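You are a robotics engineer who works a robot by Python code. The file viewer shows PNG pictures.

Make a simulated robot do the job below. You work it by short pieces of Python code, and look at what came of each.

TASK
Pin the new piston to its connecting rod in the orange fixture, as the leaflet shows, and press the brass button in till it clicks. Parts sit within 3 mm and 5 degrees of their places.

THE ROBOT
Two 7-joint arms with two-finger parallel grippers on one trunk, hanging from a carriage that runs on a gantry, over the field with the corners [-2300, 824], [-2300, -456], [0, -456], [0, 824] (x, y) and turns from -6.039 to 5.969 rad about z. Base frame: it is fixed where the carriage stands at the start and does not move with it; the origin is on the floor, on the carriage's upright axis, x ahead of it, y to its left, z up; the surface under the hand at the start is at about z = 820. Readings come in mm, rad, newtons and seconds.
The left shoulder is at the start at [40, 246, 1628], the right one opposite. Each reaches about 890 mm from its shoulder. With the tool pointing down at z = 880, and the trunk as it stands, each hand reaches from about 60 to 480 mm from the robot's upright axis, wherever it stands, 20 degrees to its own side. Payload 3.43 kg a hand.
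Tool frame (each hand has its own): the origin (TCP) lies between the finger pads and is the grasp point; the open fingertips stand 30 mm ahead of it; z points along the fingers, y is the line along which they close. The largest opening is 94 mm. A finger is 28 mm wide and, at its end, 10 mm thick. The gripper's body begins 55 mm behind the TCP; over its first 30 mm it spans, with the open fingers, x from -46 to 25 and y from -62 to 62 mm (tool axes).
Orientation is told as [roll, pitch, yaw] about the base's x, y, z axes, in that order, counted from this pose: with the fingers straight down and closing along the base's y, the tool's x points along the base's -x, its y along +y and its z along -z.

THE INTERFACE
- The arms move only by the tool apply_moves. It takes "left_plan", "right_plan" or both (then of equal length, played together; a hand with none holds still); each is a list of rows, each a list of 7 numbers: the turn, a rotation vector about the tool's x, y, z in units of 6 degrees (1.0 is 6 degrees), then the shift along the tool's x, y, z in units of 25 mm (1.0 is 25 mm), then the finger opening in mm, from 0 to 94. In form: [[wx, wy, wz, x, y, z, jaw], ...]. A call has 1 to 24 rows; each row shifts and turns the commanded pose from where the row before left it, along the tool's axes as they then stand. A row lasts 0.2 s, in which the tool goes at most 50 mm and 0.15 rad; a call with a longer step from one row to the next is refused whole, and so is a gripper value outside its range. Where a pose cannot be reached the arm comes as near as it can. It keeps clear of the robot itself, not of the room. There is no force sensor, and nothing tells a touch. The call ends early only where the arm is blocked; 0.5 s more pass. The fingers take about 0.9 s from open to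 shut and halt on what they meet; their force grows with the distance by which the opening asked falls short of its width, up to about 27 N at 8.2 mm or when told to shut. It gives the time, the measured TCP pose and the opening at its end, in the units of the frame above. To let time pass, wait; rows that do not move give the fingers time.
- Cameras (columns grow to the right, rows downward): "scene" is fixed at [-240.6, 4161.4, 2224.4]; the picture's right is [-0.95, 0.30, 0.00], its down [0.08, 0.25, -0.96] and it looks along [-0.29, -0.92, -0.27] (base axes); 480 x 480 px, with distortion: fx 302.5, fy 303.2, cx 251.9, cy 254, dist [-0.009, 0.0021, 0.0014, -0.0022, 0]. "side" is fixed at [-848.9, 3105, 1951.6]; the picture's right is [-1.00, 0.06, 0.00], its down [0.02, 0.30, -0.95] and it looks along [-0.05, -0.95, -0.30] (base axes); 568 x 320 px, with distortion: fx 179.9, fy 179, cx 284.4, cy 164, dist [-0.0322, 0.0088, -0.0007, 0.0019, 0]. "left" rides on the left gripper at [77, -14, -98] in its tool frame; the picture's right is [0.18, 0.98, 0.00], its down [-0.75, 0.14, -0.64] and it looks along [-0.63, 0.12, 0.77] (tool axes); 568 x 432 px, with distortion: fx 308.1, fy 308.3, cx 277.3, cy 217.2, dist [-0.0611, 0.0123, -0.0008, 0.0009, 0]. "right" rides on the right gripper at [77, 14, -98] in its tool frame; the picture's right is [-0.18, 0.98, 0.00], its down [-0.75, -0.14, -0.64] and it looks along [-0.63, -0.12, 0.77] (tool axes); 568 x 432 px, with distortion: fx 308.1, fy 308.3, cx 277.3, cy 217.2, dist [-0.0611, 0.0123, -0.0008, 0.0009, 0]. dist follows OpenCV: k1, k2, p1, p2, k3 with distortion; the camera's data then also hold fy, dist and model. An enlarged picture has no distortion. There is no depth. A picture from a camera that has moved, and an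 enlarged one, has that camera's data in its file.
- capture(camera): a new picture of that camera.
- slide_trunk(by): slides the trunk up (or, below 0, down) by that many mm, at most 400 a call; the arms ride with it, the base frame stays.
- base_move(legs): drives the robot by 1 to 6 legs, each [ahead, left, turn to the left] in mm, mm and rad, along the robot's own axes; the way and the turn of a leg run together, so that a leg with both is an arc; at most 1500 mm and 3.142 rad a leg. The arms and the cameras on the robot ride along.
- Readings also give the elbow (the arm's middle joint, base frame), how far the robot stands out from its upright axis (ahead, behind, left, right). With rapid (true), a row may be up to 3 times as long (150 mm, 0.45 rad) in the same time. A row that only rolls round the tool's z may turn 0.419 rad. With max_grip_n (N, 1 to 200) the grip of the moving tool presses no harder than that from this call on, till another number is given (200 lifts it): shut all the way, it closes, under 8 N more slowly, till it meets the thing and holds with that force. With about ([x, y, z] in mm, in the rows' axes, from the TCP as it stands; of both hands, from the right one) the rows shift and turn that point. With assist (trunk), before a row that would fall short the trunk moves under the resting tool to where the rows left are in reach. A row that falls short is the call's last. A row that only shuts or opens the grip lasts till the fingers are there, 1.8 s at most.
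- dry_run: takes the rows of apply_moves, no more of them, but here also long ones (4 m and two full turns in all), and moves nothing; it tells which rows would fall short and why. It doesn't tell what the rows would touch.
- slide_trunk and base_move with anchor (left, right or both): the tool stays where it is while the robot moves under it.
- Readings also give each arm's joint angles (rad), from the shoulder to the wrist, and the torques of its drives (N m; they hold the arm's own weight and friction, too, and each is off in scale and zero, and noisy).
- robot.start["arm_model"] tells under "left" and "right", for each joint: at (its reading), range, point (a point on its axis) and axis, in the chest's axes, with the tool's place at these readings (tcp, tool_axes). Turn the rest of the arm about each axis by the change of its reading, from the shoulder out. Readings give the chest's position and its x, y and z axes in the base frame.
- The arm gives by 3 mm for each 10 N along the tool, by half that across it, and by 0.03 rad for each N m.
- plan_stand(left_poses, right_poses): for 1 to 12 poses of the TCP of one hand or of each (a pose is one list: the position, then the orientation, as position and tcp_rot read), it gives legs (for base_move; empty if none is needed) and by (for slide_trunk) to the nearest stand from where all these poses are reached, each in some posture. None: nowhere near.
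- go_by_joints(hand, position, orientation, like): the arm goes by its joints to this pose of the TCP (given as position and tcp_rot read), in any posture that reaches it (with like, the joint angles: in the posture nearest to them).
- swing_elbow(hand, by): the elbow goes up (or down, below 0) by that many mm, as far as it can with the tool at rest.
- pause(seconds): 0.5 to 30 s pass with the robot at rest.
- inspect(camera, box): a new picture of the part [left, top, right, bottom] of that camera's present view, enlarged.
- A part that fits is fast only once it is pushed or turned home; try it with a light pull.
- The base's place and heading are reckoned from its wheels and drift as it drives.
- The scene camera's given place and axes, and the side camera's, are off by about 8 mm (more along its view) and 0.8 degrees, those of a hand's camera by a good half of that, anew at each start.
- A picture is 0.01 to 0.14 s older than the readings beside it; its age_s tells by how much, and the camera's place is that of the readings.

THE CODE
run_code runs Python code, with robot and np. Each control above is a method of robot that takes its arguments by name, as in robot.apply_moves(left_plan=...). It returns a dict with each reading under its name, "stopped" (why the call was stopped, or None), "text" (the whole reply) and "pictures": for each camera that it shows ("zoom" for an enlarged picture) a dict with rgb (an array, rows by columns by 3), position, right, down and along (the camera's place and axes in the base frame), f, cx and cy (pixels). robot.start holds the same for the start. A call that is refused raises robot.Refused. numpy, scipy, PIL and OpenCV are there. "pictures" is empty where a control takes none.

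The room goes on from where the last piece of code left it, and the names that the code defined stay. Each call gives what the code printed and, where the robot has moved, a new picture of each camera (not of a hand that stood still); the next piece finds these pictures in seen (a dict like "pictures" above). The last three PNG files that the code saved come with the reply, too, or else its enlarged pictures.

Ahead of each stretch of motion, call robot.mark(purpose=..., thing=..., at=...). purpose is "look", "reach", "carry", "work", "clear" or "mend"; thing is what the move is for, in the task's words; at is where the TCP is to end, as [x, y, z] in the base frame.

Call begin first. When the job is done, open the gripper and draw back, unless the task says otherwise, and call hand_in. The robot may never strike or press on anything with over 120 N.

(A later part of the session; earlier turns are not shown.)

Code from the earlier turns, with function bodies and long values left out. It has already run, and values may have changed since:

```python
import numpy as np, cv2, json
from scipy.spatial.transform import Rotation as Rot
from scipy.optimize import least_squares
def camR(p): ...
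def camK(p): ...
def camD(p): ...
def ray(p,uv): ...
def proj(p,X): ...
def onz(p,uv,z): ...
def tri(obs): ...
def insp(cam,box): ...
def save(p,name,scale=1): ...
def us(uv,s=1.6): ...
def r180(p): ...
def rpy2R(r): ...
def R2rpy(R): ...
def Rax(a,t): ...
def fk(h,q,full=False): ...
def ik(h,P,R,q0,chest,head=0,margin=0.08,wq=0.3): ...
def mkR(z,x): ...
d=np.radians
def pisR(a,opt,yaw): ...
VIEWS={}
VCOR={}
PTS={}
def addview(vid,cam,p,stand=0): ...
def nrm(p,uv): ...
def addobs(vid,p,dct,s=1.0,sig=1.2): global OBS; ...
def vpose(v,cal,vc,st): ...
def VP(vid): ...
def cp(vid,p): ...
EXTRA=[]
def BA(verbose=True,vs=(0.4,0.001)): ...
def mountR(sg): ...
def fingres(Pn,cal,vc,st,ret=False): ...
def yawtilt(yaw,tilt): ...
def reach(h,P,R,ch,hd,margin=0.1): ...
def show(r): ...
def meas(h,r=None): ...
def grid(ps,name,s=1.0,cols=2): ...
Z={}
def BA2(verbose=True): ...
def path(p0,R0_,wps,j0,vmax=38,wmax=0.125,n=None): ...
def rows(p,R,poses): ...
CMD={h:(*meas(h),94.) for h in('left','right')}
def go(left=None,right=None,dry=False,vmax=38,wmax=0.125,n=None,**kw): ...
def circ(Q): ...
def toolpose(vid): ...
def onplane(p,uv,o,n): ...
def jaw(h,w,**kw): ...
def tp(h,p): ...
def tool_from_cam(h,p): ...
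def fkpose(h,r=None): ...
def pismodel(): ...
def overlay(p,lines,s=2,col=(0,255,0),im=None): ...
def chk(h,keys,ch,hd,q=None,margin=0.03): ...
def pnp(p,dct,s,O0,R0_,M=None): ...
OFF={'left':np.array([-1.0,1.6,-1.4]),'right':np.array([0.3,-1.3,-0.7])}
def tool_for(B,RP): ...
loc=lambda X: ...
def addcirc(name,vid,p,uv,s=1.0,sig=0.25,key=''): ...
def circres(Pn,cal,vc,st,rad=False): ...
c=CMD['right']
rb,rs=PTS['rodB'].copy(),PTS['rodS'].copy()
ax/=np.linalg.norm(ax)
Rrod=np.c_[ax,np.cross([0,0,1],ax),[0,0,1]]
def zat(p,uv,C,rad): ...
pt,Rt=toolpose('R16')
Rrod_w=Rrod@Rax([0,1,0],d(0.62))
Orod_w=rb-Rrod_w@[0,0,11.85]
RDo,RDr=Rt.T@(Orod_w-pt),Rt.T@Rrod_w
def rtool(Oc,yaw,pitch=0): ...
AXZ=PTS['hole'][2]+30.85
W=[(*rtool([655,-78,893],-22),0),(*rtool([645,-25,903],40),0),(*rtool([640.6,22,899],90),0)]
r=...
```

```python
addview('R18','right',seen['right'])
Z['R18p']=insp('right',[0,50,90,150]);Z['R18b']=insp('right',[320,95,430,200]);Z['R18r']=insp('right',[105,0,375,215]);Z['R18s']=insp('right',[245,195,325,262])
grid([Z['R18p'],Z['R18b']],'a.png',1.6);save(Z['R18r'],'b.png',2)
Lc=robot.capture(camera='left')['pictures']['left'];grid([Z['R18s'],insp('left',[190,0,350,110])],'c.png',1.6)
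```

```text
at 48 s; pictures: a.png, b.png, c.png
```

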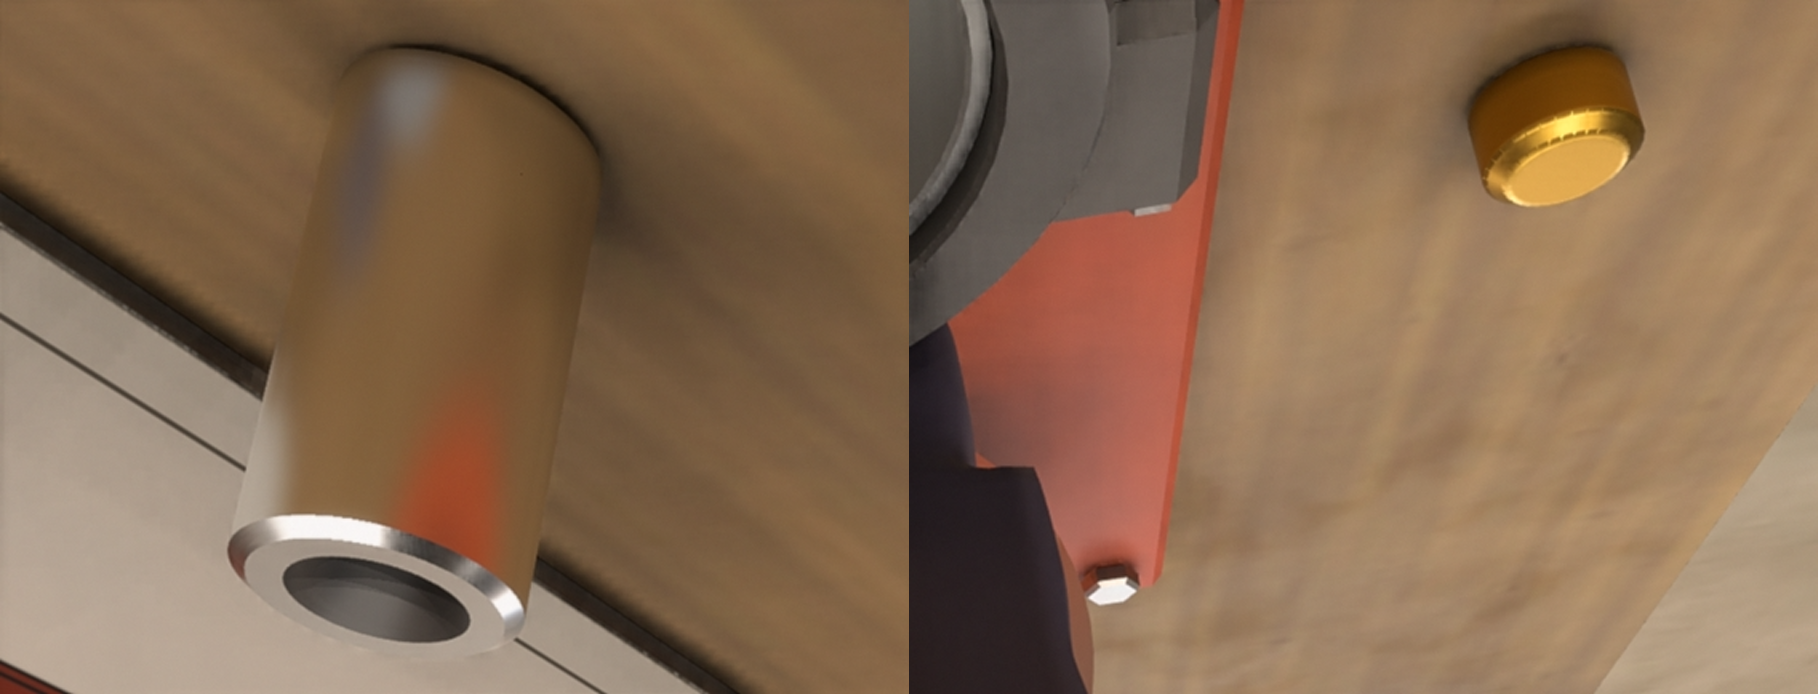

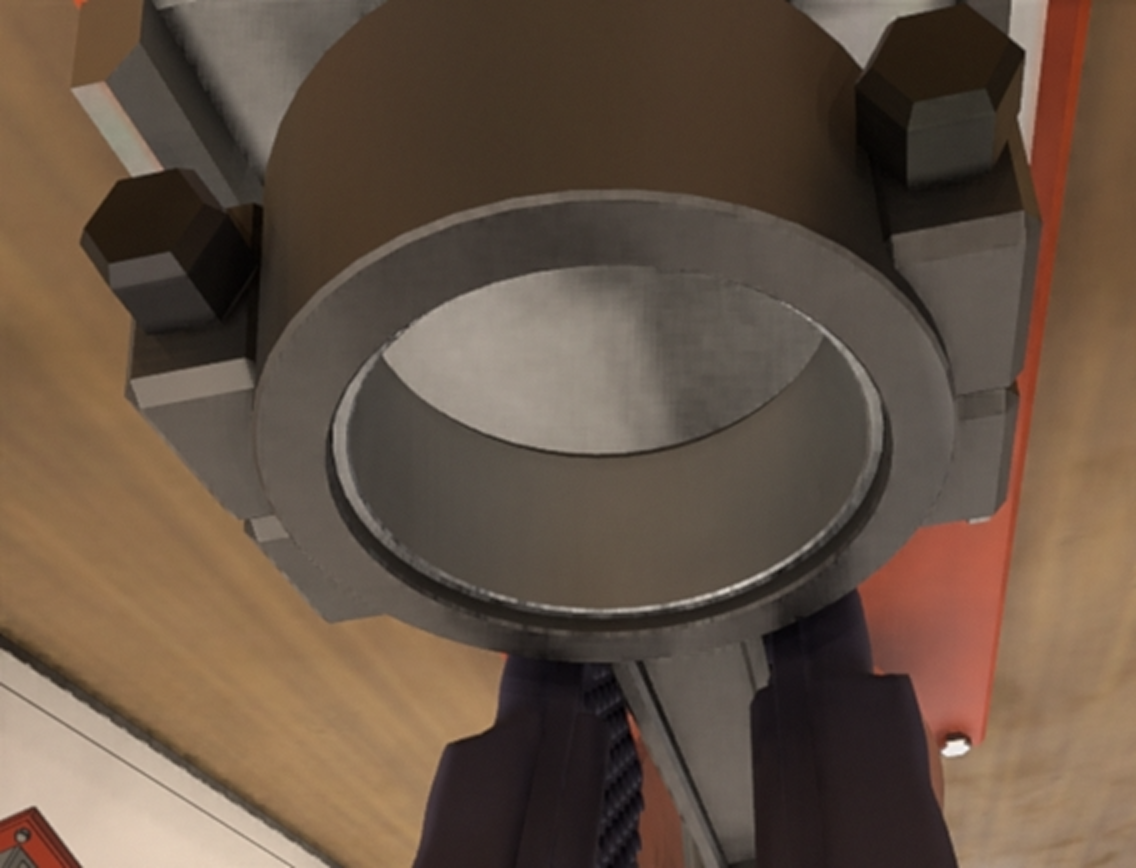

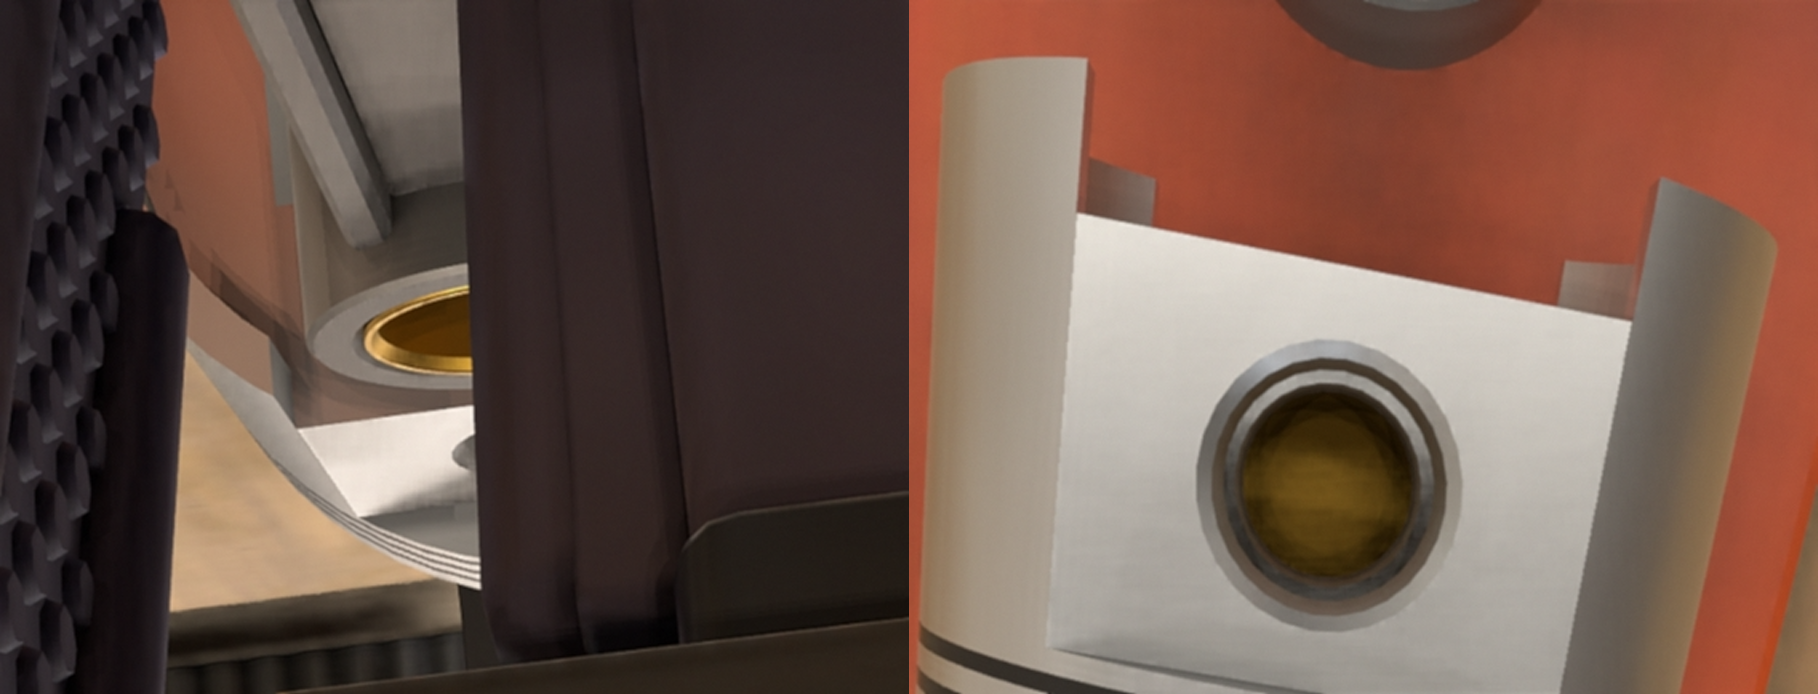

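```python
addobs('R18',Z['R18p'],{'pinT':(376,600)},1.6,1.5);addobs('R18',Z['R18b'],{'btn':(660,170),'boltNR':(203,593)},1.6,1.5)
addobs('R18',Z['R18r'],{'railFRo':(72,91)},2,1.2);addobs('R18',Z['R18s'],{'flatF1':(298,429),'flatF2':(360,517)},1.6,2)
addobs('L14',Z['L14p'],{'flatF1':(383,154),'flatF2':(357,509),'flatN1':(835,243)},2,1.2)
EXTRA.append(lambda P,*a:np.array([P['flatF1'][2]-P['hole'][2]-61.75,P['flatF2'][2]-P['flatF1'][2],P['flatN1'][2]-P['flatF1'][2]])/0.2)
BA2(False)
for k in('hole','seatNL','seatFL','flatF1','flatN1','flatF2','fkFi','fkNi','railFRo','railNRo','railFRi','pinT','btn','rodB','rodS'):print(k,PTS[k])
def rodcal():
    global RDo,RDr
    rb,rs=PTS['rodB'],PTS['rodS'];ax=np.r_[(rs-rb)[:2],0];ax/=np.linalg.norm(ax);Rw=np.c_[ax,np.cross([0,0,1],ax),[0,0,1]]@Rax([0,1,0],d(0.62));Ow=rb-Rw@[0,0,11.85]
    pt,Rt=toolpose('R16');RDo,RDr=Rt.T@(Ow-pt),Rt.T@Rw;return Rw.T@(rs-Ow)
SM=rodcal()
def rodnow(v):
    pt,Rt=toolpose(v);o=pt+Rt@RDo;R=Rt@RDr;print('big',o,'small top',o+R@SM,'ypr',np.degrees(Rot.from_matrix(R).as_euler('ZYX')),'off',pt-CMD['right'][0]);return o,R
o_,R_=rodnow('R18')
a=np.linspace(0,2*np.pi,80);cz=lambda c,r:np.c_[c[0]+r*np.cos(a),c[1]+r*np.sin(a),np.full(80,c[2])]
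Z['L18']=insp('left',[190,0,350,110]);addview('L18','left',Z['L18'])
addobs('L18',Z['L18'],{'flatF1':(168,212),'flatN1':(724,322),'flatF2':(138,648)},1.6,1.5);BA2(False);o_,R_=rodnow('R18')
save(overlay(cp('L18',Z['L18']),[o_+cz(SM-[0,0,0.6],14.8)@R_.T,o_+cz(SM-[0,0,20.4],14.8)@R_.T],1.6),'a.png')
```

```text
hole [640.23 203.26 842.97]
seatNL [618.41 187.23 843.02]
seatFL [662.95 187.15 842.96]
flatF1 [662.11 187.81 904.64]
flatN1 [618.34 187.6  904.64]
flatF2 [661.79 219.7  904.65]
fkFi [654.6  135.74 876.43]
fkNi [626.33 135.   877.31]
railFRo [682.74   3.45 871.79]
railNRo [597.43   3.2  872.14]
railFRi [676.88   3.52 860.63]
pinT [765.87  53.56 870.1 ]
btn [538.39 156.24 832.31]
rodB [663.9  -96.47 845.73]
rodS [ 760.6  -189.59  842.81]
big [640.87  21.   897.48] small top [641.17 155.25 908.05] ypr [89.88 -0.08  0.08] off [ 0.91 -2.44 -1.28]
big [640.8   21.   897.46] small top [641.1  155.25 908.02] ypr [89.88 -0.07  0.08] off [ 0.84 -2.44 -1.31]
at 48 s; pictures: a.png
```

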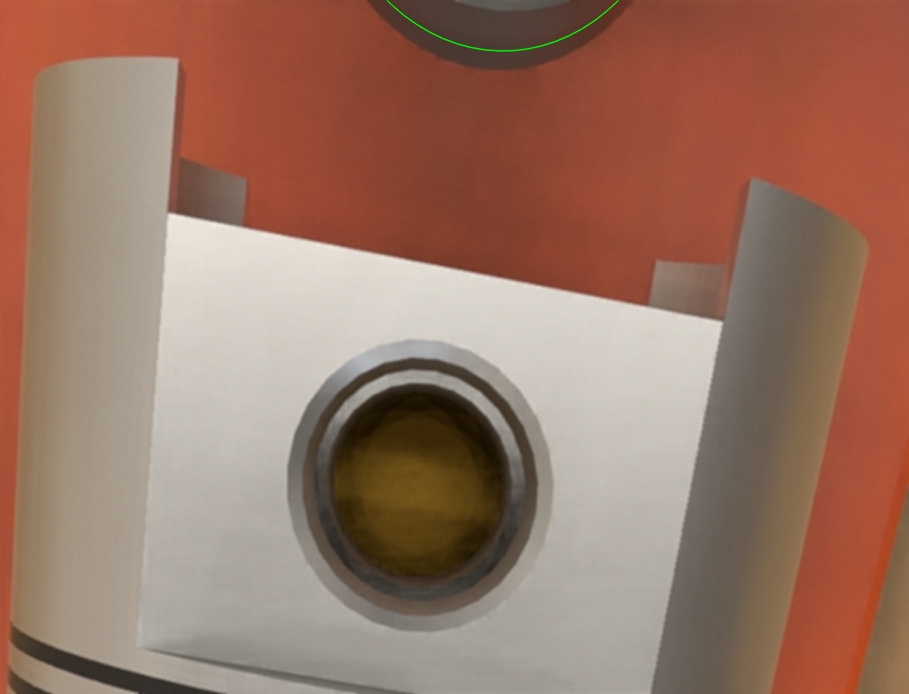

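```python
c=CMD['right'];Rn=Rax([0,0,1],d(0.12))@c[1]
r=go(right=[(c[0]+[-0.6,7,-9],Rn,0),(c[0]+[-0.6,11.5,-22.3],Rn,0)],n=6);print(r['right_joint torques'])
addview('R19','right',seen['right'])
Z['R19p']=insp('right',[0,50,100,175]);Z['R19b']=insp('right',[320,105,440,225]);Z['R19s']=insp('right',[245,195,325,275]);Z['L19']=insp('left',[190,0,350,110]);addview('L19','left',Z['L19'])
grid([Z['R19p'],Z['R19b']],'a.png',1.6);grid([Z['R19s'],Z['L19']],'b.png',1.6)
```

```text
rows 6 max step [(np.float64(5.6), np.float64(0.001))]
t 49.8 stopped None base [-4.9, 43.8, 0.162] chest [-2.8, 41.9, 1233.4]
  left [625.2, 248.3, 959.7] [-0.23 14.9  89.67] jaw 94.0 q [0.888, -0.211, -0.03, 1.037, 0.405, -1.958, 1.213] elb [282.3, 264.2, 1050.2]
  right [639.9, 69.2, 905.0] [  0.11 -30.77  89.61] jaw 19.8 q [1.267, 0.333, -1.232, 0.929, -1.243, 0.054, 0.656] elb [404.3, -225.5, 1144.7]
  err right [ 0.39 -1.46  0.08] [-0.03  0.11 -0.45]
[26.57, 1.4, 9.76, 3.66, 1.15, 0.79, 0.1]
at 50 s; pictures: scene, right, side, a.png, b.png
```

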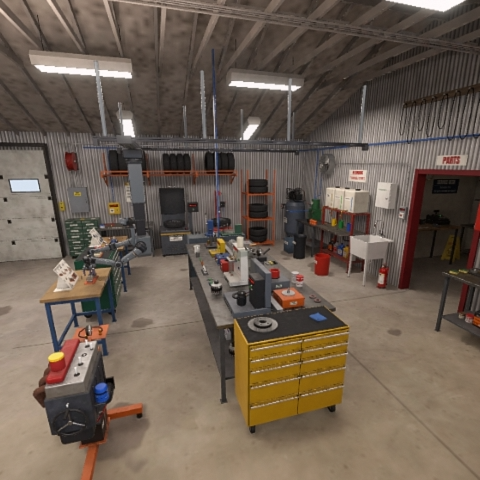

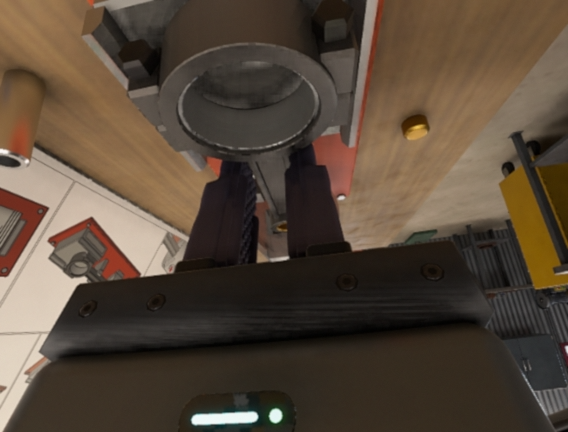

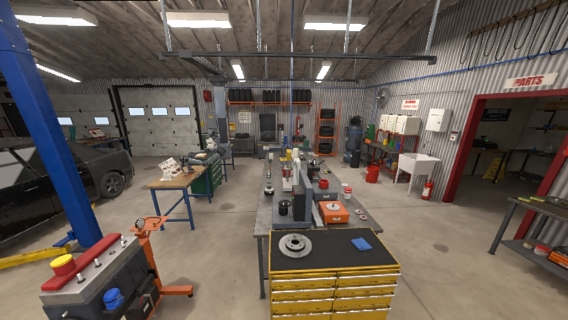

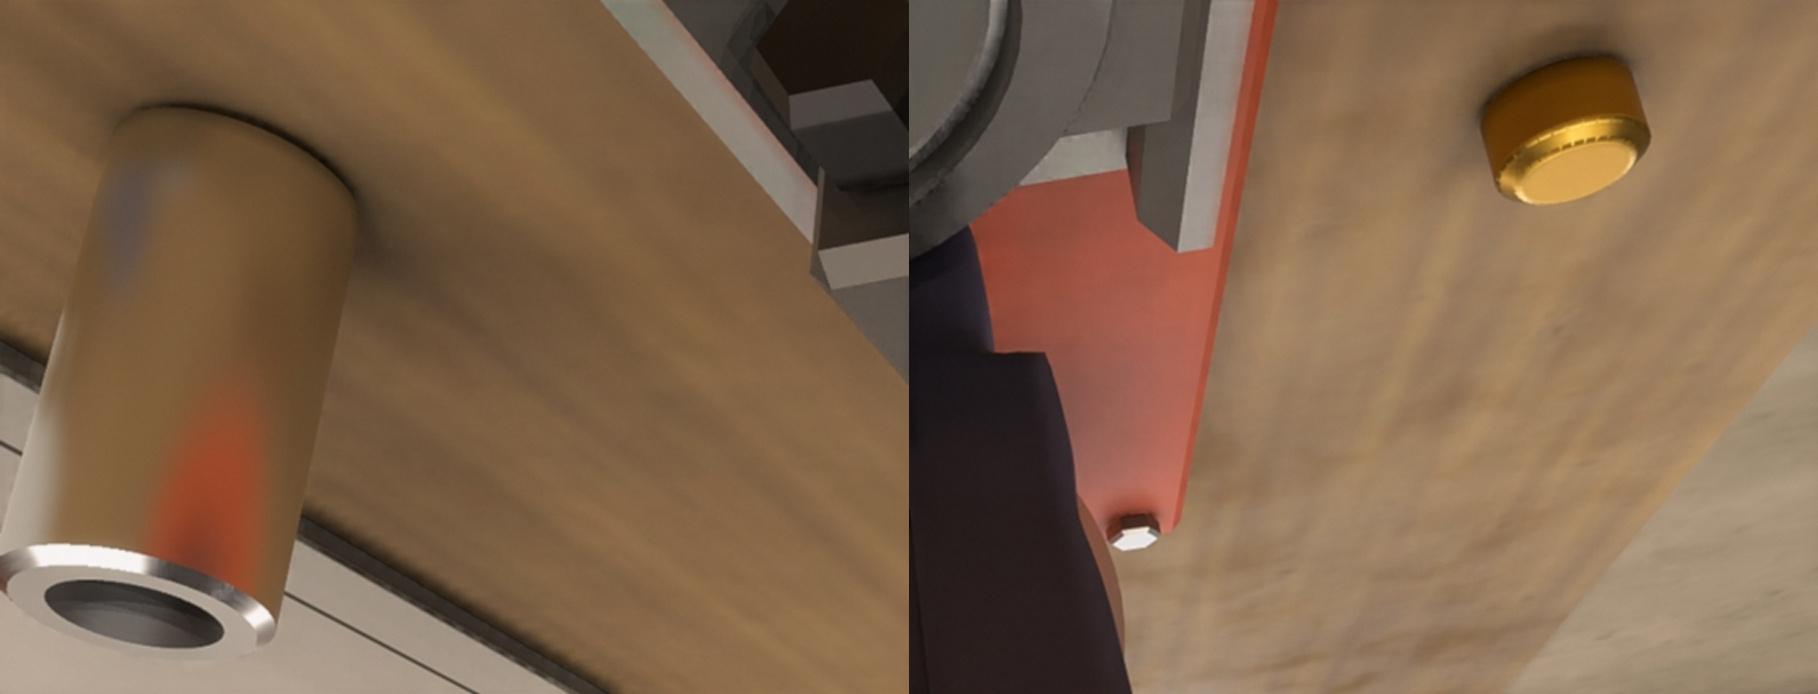

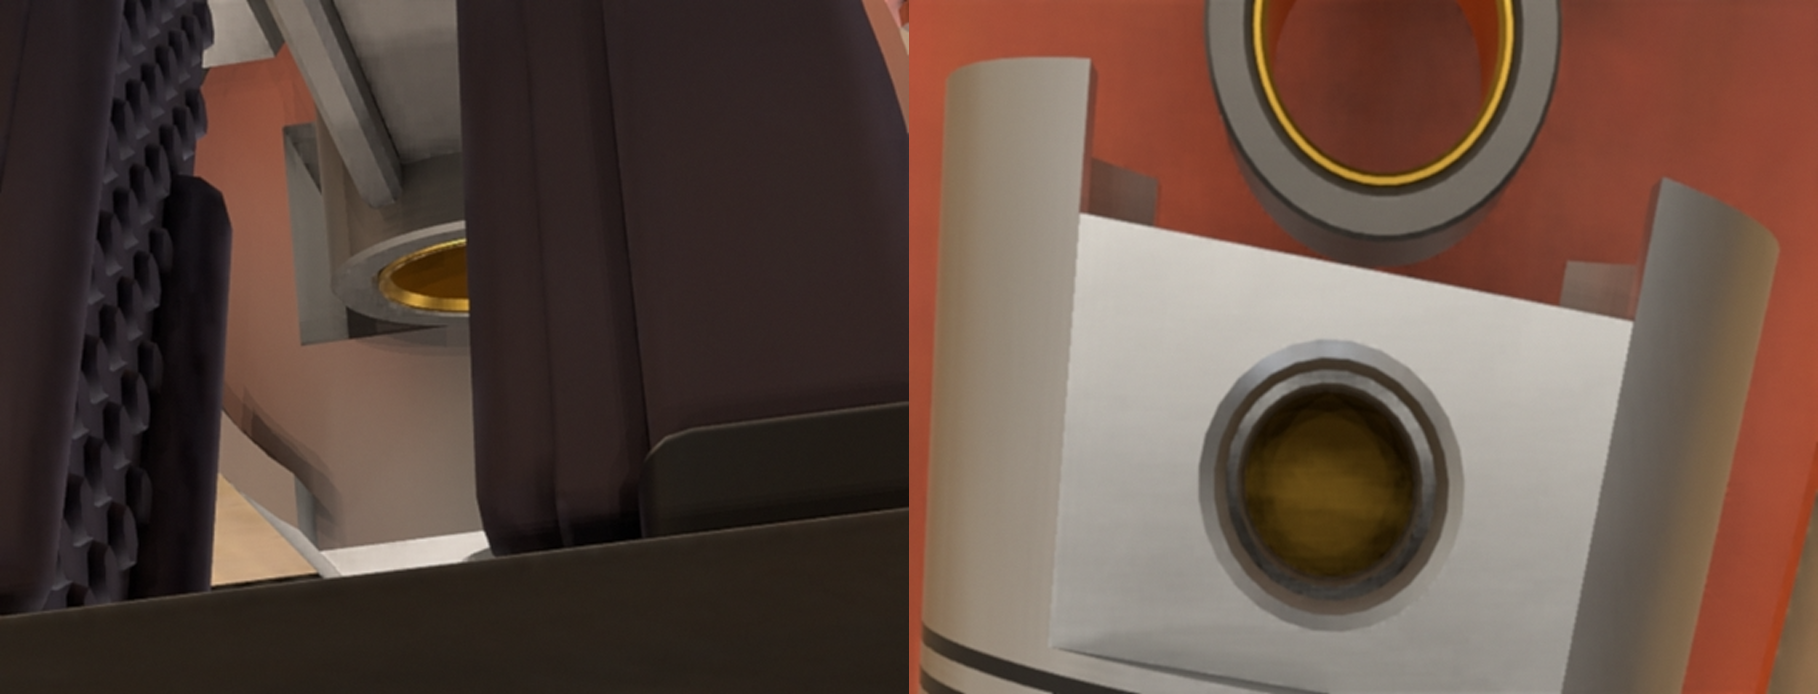

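```python
addobs('R19',Z['R19p'],{'pinT':(134,614)},1.6,1.5);addobs('R19',Z['R19b'],{'btn':(671,171),'boltNR':(225,539),'railNLo':(305,247)},1.6,1.5)
addobs('R19',Z['R19s'],{'flatF1':(322,551),'slotT':(301,345),'slotB':(283,126)},1.6,1.5)
addobs('L19',Z['L19'],{'flatF1':(171,212),'flatN1':(726,322),'flatF2':(141,648)},1.6,1.2)
EXTRA.append(lambda P,*a:np.r_[P['slotT']-P['flatF1']-[0,0,-19.78],P['slotB']-P['flatF1']-[0,0,-41.92]]/0.25)
BA2(False);o_,R_=rodnow('R19');print(PTS['flatF1'],PTS['slotT'],PTS['slotB'])
def fitcirc(obs,C0,r=None):
    def f(x):
        return np.concatenate([np.linalg.norm((onz(p,uv,x[2])-x[:3])[:,:2],axis=1)-x[3] for p,uv in obs]+[[0 if r is None else (x[3]-r)*1.0]])
    s=least_squares(f,np.r_[C0,10.]);return s.x,np.std(s.fun)
ob=[(cp('L19',Z['L19']),us([(342,10),(606,20),(478,187),(365,105),(580,122),(415,166),(530,172)])),(cp('R19',Z['R19s']),us([(378,283),(465,239),(466,312),(410,253),(410,305)]))]
print(fitcirc(ob,o_+R_@SM))
im=overlay(cp('R19',Z['R19s']),[o_+cz(SM,10.8)@R_.T,o_+cz(SM-[0,0,0.6],14.8)@R_.T,np.array([PTS['slotT'],PTS['slotT']-[20,0,0]])],1.6)
im2=overlay(cp('L19',Z['L19']),[o_+cz(SM,10.8)@R_.T,o_+cz(SM-[0,0,0.6],14.8)@R_.T],1.6)
save(np.hstack([im,im2]),'a.png')
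```

```text
big [640.63  32.86 876.63] small top [640.93 167.12 887.1 ] ypr [89.88 -0.04  0.11] off [ 1.28 -2.07  0.14]
[661.91 187.4  904.83] [662.02 187.38 885.07] [661.95 187.39 862.92]
(array([640.99, 168.24, 886.55,  11.01]), np.float64(0.1991007969591947))
at 50 s; pictures: a.png
```

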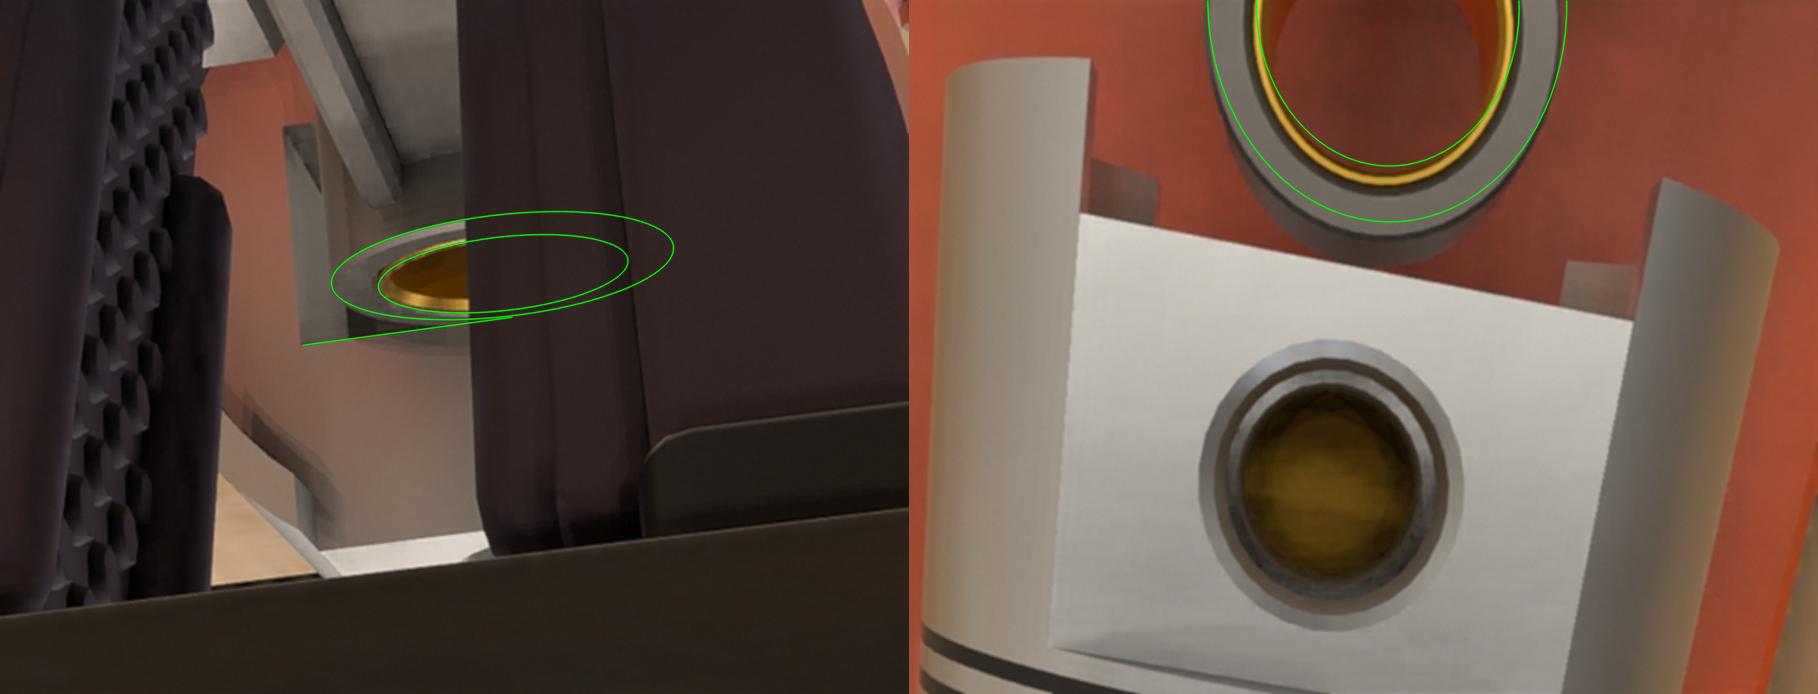

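```python
robot.mark(purpose='work',thing='connecting rod',at=[640,104,902.5])
c=CMD['right'];p1=c[0]+[-0.7,0.8,-2.45];p2=p1+[0,1.5,0];p3=p1+[0,4.5,0];p4=p1+[0,7.5,0]
r=show(robot.apply_moves(right_plan=rows(c[0],c[1],[(p,c[1],0) for p in(p1,p2,p3,p4)])));CMD['right']=(p4,c[1],0.);print(r['right_joint torques'])
addview('R20','right',seen['right'])
Z['R20s']=insp('right',[245,195,325,275]);Z['L20']=insp('left',[190,0,350,110]);addview('L20','left',Z['L20'])
grid([Z['R20s'],Z['L20']],'b.png',1.6)
```

```text
t 51.1 stopped None base [-4.9, 43.8, 0.162] chest [-2.5, 42.0, 1233.4]
  left [625.5, 248.4, 959.9] [-0.23 14.9  89.67] jaw 94.0 q [0.888, -0.211, -0.03, 1.037, 0.405, -1.958, 1.213] elb [282.3, 264.2, 1050.2]
  right [641.3, 76.6, 901.9] [  0.   -30.88  89.73] jaw 19.8 q [1.264, 0.316, -1.234, 0.92, -1.234, 0.047, 0.66] elb [405.0, -219.9, 1143.8]
[25.82, 0.9, 9.37, 3.26, 0.93, 0.96, 0.13]
at 51 s; pictures: scene, right, side, b.png
```

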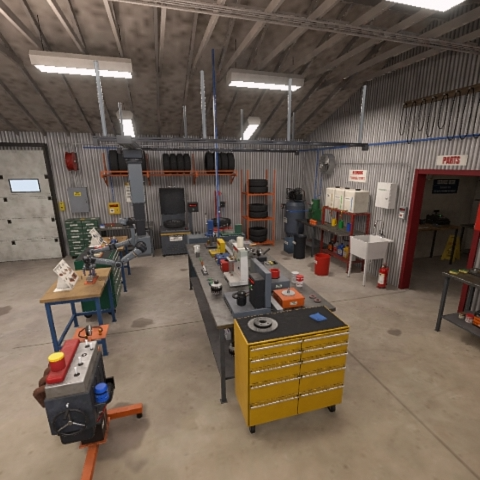

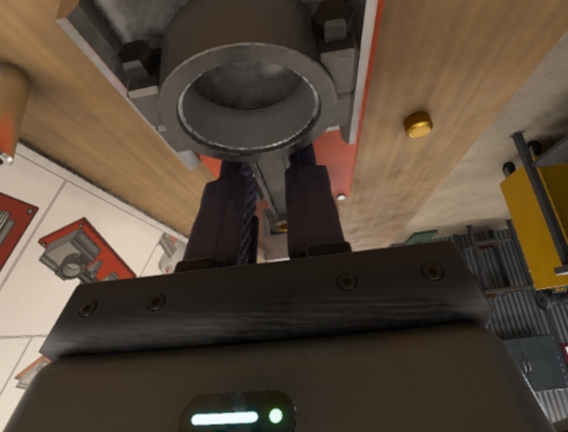

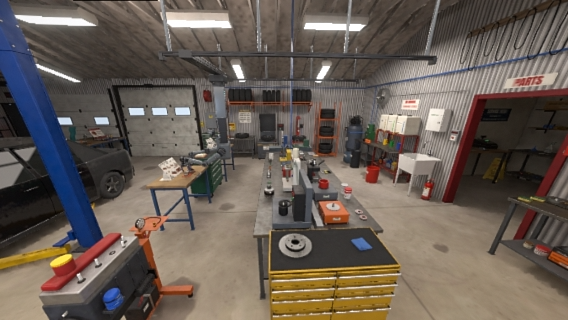

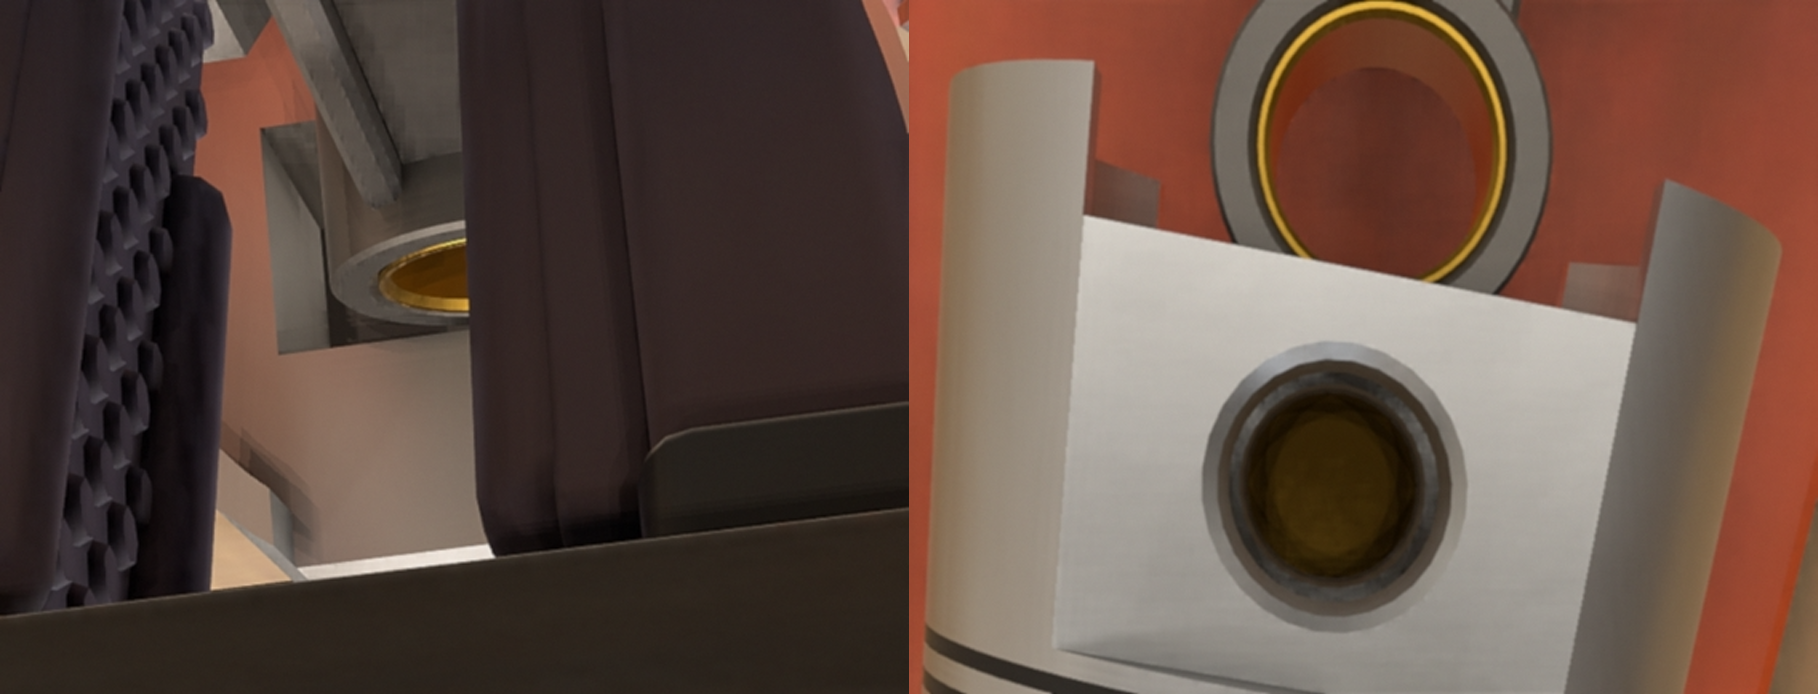

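```python
addobs('L20',Z['L20'],{'flatF1':(174,214),'flatN1':(729,323),'flatF2':(145,649)},1.6,1.2)
addobs('R20',Z['R20s'],{'flatF1':(299,567),'slotT':(279,355),'slotB':(260,129)},1.6,1.5)
BA2(False)
ob=[(cp('L20',Z['L20']),us([(349,145),(597,152),(470,1),(380,50),(565,52),(375,232),(565,245)])),(cp('R20',Z['R20s']),us([(378,283),(465,239),(466,312),(410,253),(410,305)]))]
e_,s_=fitcirc(ob,np.array([640,176,884.]));print(e_,s_,PTS['slotT'])
bc,br,_=circ(onz(cp('L20',Z['L20']),us([(293,480),(425,342),(557,485),(428,632),(330,382),(520,385),(332,588),(522,590)]),PTS['flatF1'][2]));print(bc,br)
dx,dy=bc-e_[:2];print(dx,dy)
c=CMD['right'];r=go(right=[(c[0]+[dx,dy-1.5,0],c[1],0)],n=6);print(r['right_joint torques'])
Z['L21']=insp('left',[225,35,310,115]);addview('L21','left',Z['L21']);Z['L21w']=insp('left',[190,0,350,110]);grid([Z['L21'],Z['L21w']],'a.png',1.6)
```

```text
[640.06 176.11 883.15  10.86] 0.3295438144980899 [662.08 187.22 884.89]
[640.07 203.05] 10.813561925601633
0.004948005118535548 26.9396717267268
rows 6 max step [(np.float64(5.5), np.float64(0.0))]
t 52.5 stopped None base [-4.9, 43.8, 0.162] chest [-2.7, 42.0, 1233.4]
  left [625.3, 248.3, 959.8] [-0.23 14.9  89.67] jaw 94.0 q [0.888, -0.211, -0.03, 1.037, 0.405, -1.958, 1.213] elb [282.3, 264.2, 1050.2]
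  right [639.5, 102.0, 902.2] [  0.06 -30.65  89.9 ] jaw 19.8 q [1.281, 0.246, -1.25, 0.852, -1.223, 0.045, 0.661] elb [407.8, -199.2, 1145.3]
  err right [ 0.68 -2.4  -0.27] [-0.14  0.06 -0.2 ]
[27.14, 0.27, 9.27, 2.91, 1.03, 0.88, 0.1]
at 53 s; pictures: scene, right, side, a.png
```

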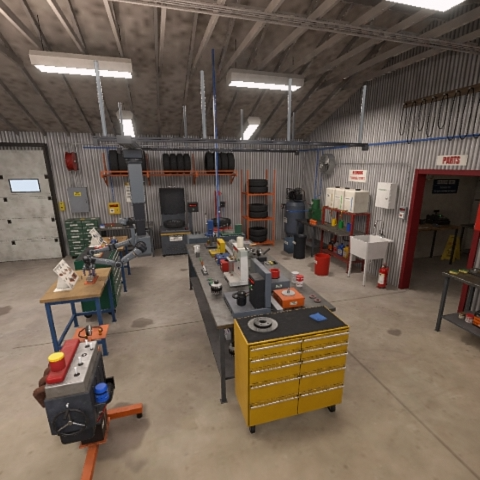

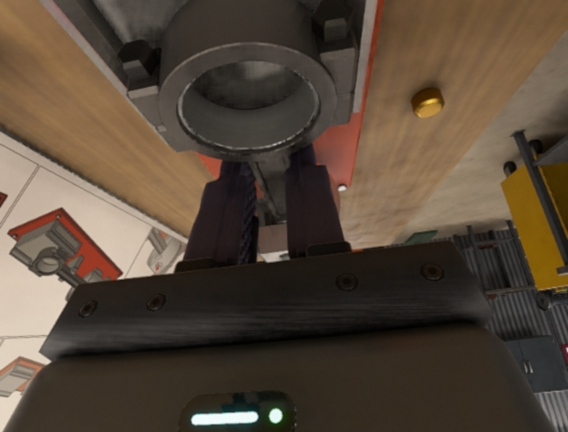

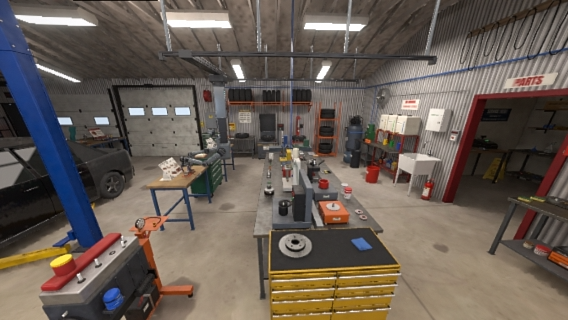

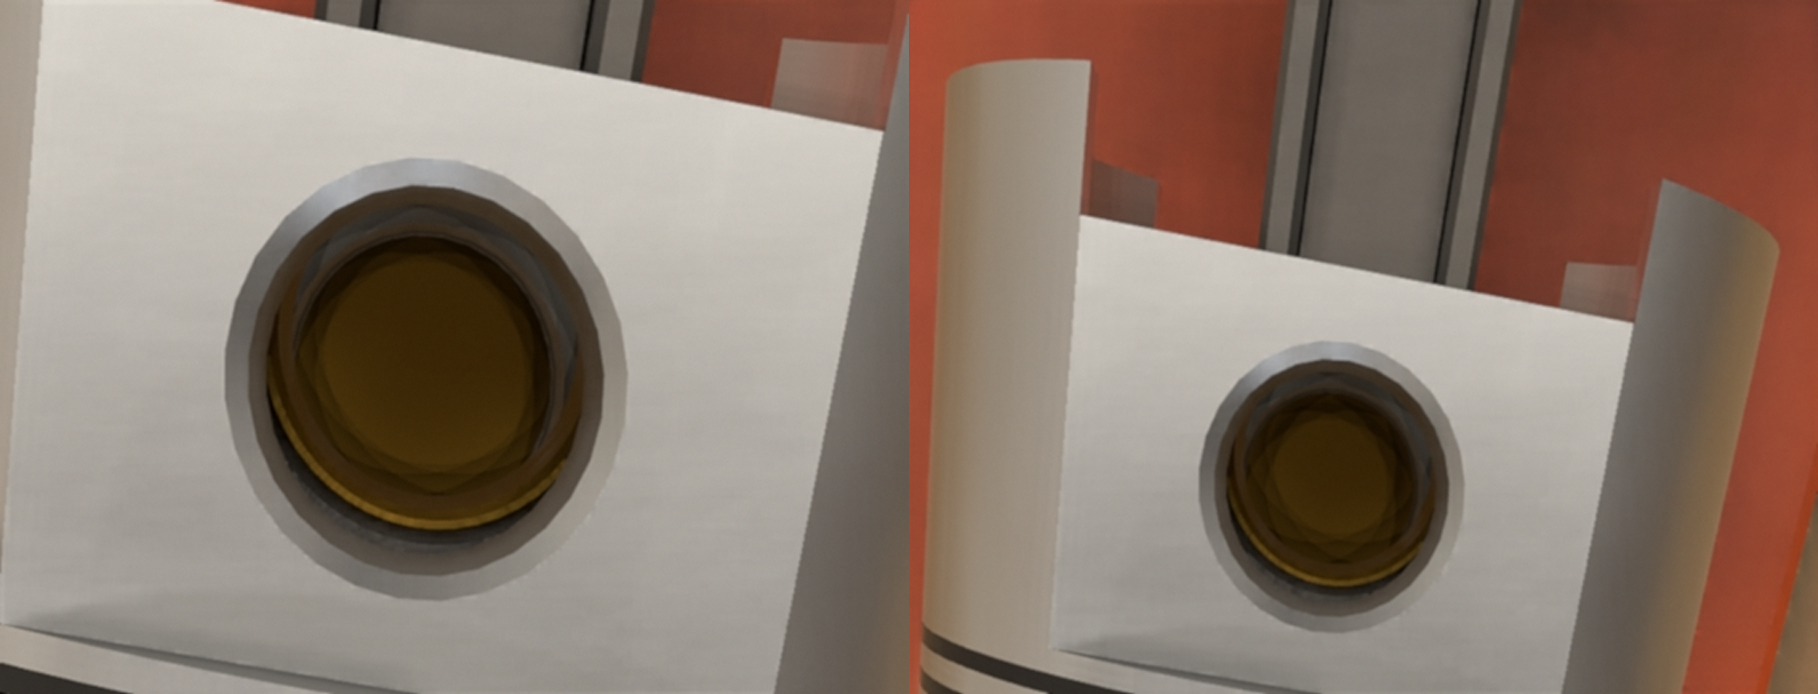

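```python
addobs('L21',Z['L21w'],{'flatF1':(171,214),'flatN1':(726,323),'flatF2':(141,649)},1.6,1.2);BA2(False)
p=cp('L21',Z['L21']);zf=PTS['flatF1'][2]
bc,br,_=circ(onz(p,us([(225,370),(425,158),(627,380),(430,601),(280,222),(570,222),(283,535),(575,535)]),zf));print(bc,br)
print('bore throat',circ(onz(p,us([(249,370),(425,186),(604,378),(430,576)]),zf-1.5)))
Q=onz(p,us([(440,531),(350,506),(520,507),(290,438),(565,463),(395,526),(482,524)]),zf-21.4)
s=least_squares(lambda x:np.linalg.norm(Q[:,:2]-x,axis=1)-10.86,bc);print(s.x-bc,s.fun)
Q=onz(p,us([(315,20),(641,82)]),zf-24.2);print('shank',Q,Q.mean(0)[0]-bc[0])
im=cv2.resize((255*(p['rgb']/255.)**0.5).astype(np.uint8),None,fx=2,fy=2,interpolation=cv2.INTER_CUBIC);save(im,'a.png')
```

```text
[639.95 203.05] 10.885383555538127
bore throat (array([639.96, 203.06]), np.float64(9.641134543453852), np.float64(0.002606201787041821))
[-0.13 -2.51] [ 0.08  0.07  0.   -0.26 -0.23  0.11  0.04]
shank [[649.39 184.95 880.52]
 [629.8  184.7  880.52]] -0.3584747922806173
at 53 s; pictures: a.png
```

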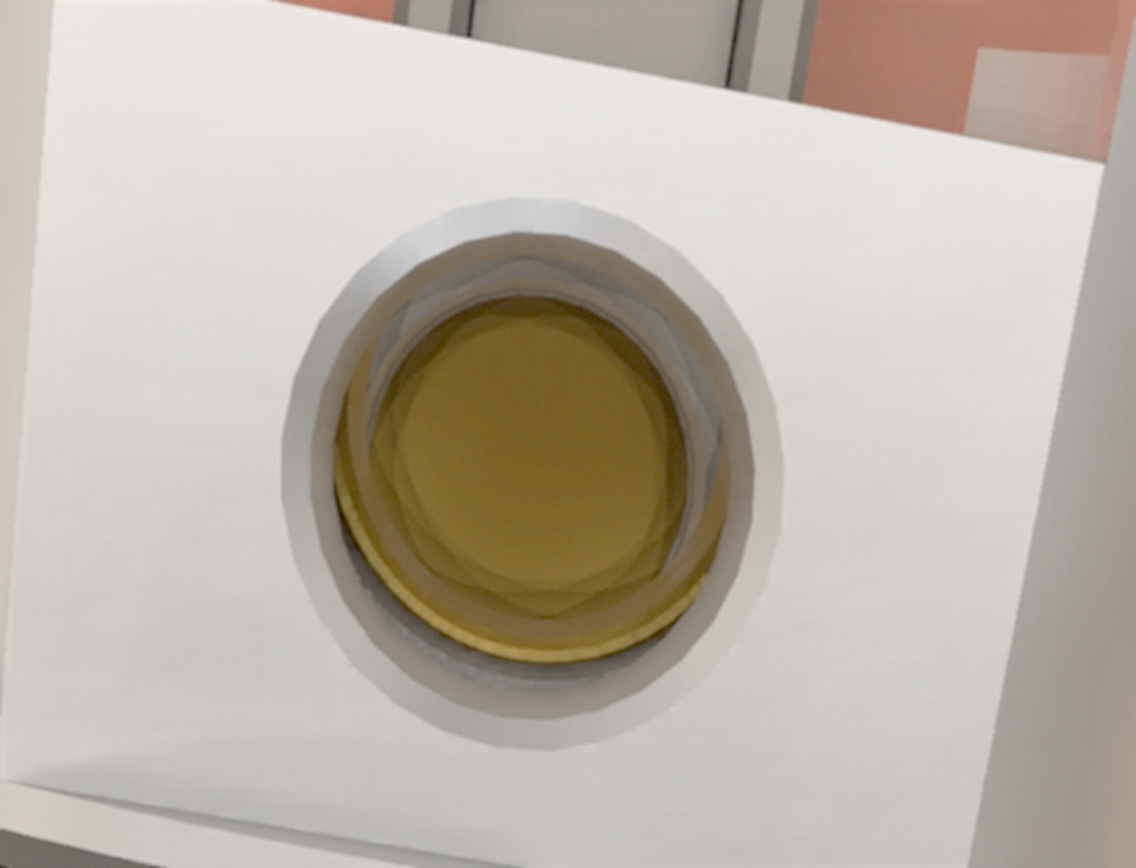

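```python
c=CMD['right'];r=go(right=[(c[0]+[0.25,2.5,0],c[1],0)],n=2);print(r['right_joint torques'])
Z['L22']=insp('left',[225,35,310,115]);addview('L22','left',Z['L22'])
def gam(p,name,s=2,g=0.5): save(cv2.resize((255*(p['rgb']/255.)**g).astype(np.uint8),None,fx=s,fy=s,interpolation=cv2.INTER_CUBIC),name)
gam(Z['L22'],'a.png')
```

```text
rows 2 max step [(np.float64(1.3), np.float64(0.0))]
t 53.3 stopped None base [-4.9, 43.8, 0.162] chest [-2.8, 41.8, 1233.4]
  left [625.2, 248.0, 959.7] [-0.23 14.9  89.67] jaw 94.0 q [0.888, -0.211, -0.03, 1.037, 0.405, -1.958, 1.213] elb [282.3, 264.2, 1050.2]
  right [639.1, 104.5, 902.2] [  0.06 -30.65  89.9 ] jaw 19.8 q [1.285, 0.234, -1.251, 0.834, -1.222, 0.047, 0.658] elb [407.7, -190.4, 1149.2]
  err right [ 0.03 -2.4  -0.27] [-0.14  0.06 -0.2 ]
[27.82, -0.14, 9.16, 3.15, 1.37, 0.76, 0.11]
at 53 s; pictures: scene, right, side, a.png
```

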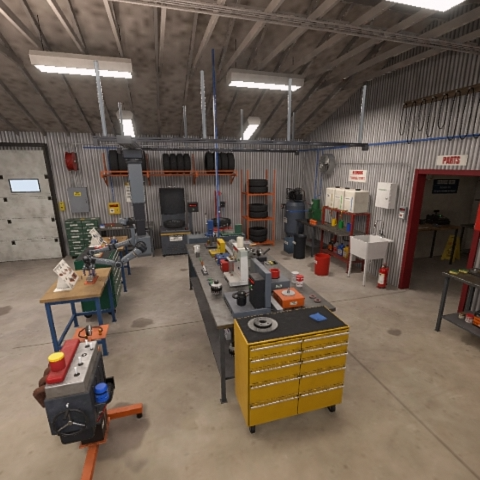

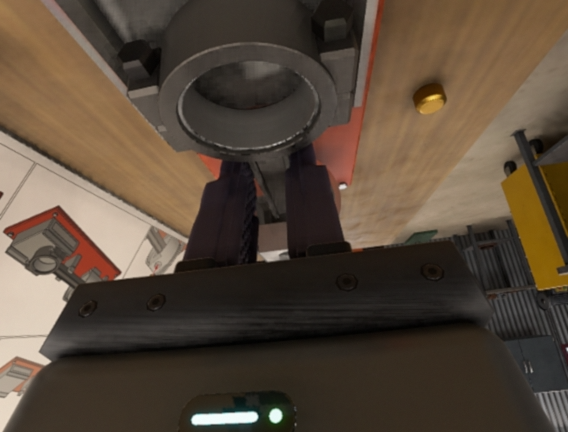

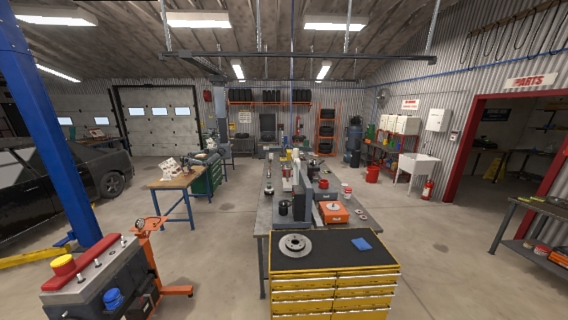

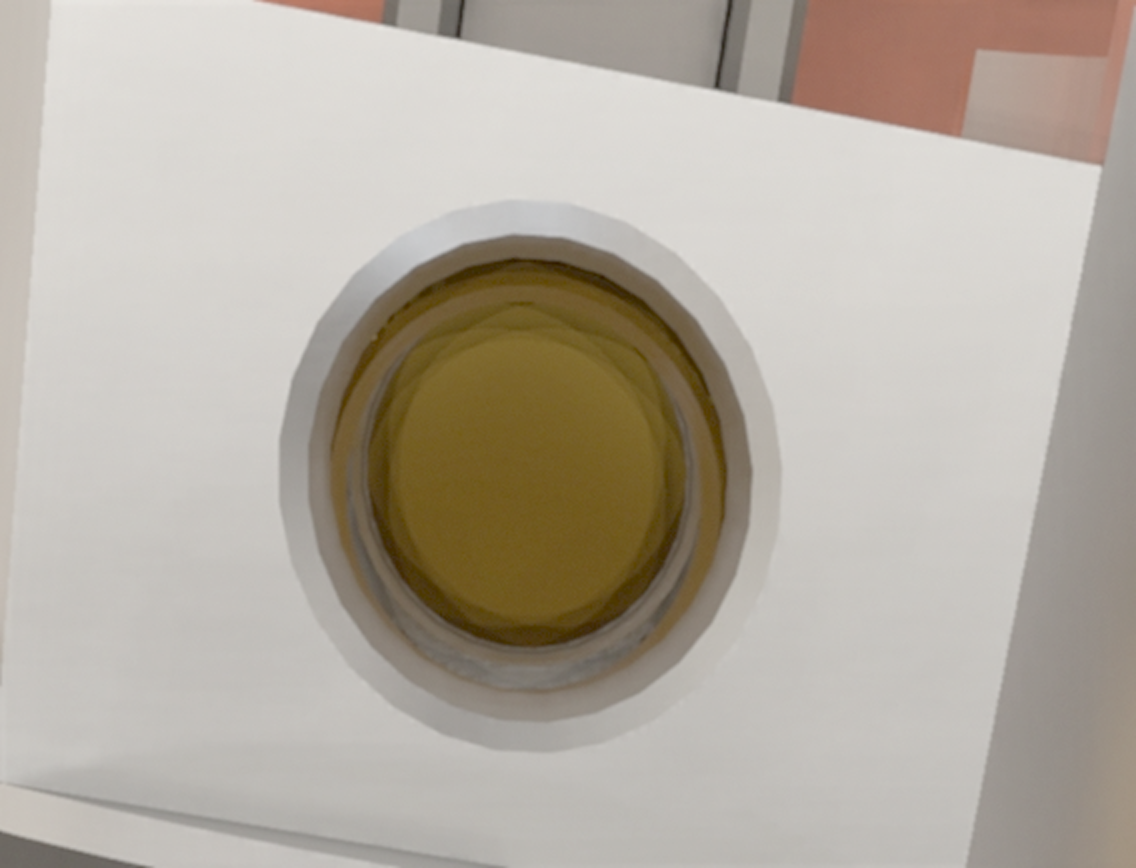

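```python
def eye(vid,z,rim,pts,dz=22.2):
    p=cp(vid,z);bc,br,_=circ(onz(p,us(rim,2),zf));Q=onz(p,us(pts,2),zf-dz);c_,r_,e_=circ(Q)
    s=least_squares(lambda x:np.linalg.norm(Q[:,:2]-x,axis=1)-9.6,bc);print('bore',bc,round(br,2),'eye free',c_-bc,round(r_,2),'fixed r',s.x-bc)
VCOR['L22']=VCOR['L21'].copy();VIEWS['L22']=dict(VIEWS['L21'])
eye('L21',Z['L21'],[(281,462),(531,198),(784,475),(537,751)],[(550,641),(470,622),(630,622),(400,560),(690,565),(352,470),(722,490),(348,420)])
eye('L22',Z['L22'],[(279,466),(530,200),(781,478),(535,754)],[(528,284),(445,304),(615,308),(372,378),(685,385),(335,455),(722,475),(720,510)])
zz=insp('left',[243,52,291,100]);gam(zz,'a.png',2,0.45)
```

```text
bore [639.98 203.06] 10.82 eye free [-0.15 -2.01] 9.37 fixed r [-0.16 -2.32]
bore [640.07 203.18] 10.83 eye free [-0.07  1.01] 9.54 fixed r [-0.07  1.09]
at 53 s; pictures: a.png
```

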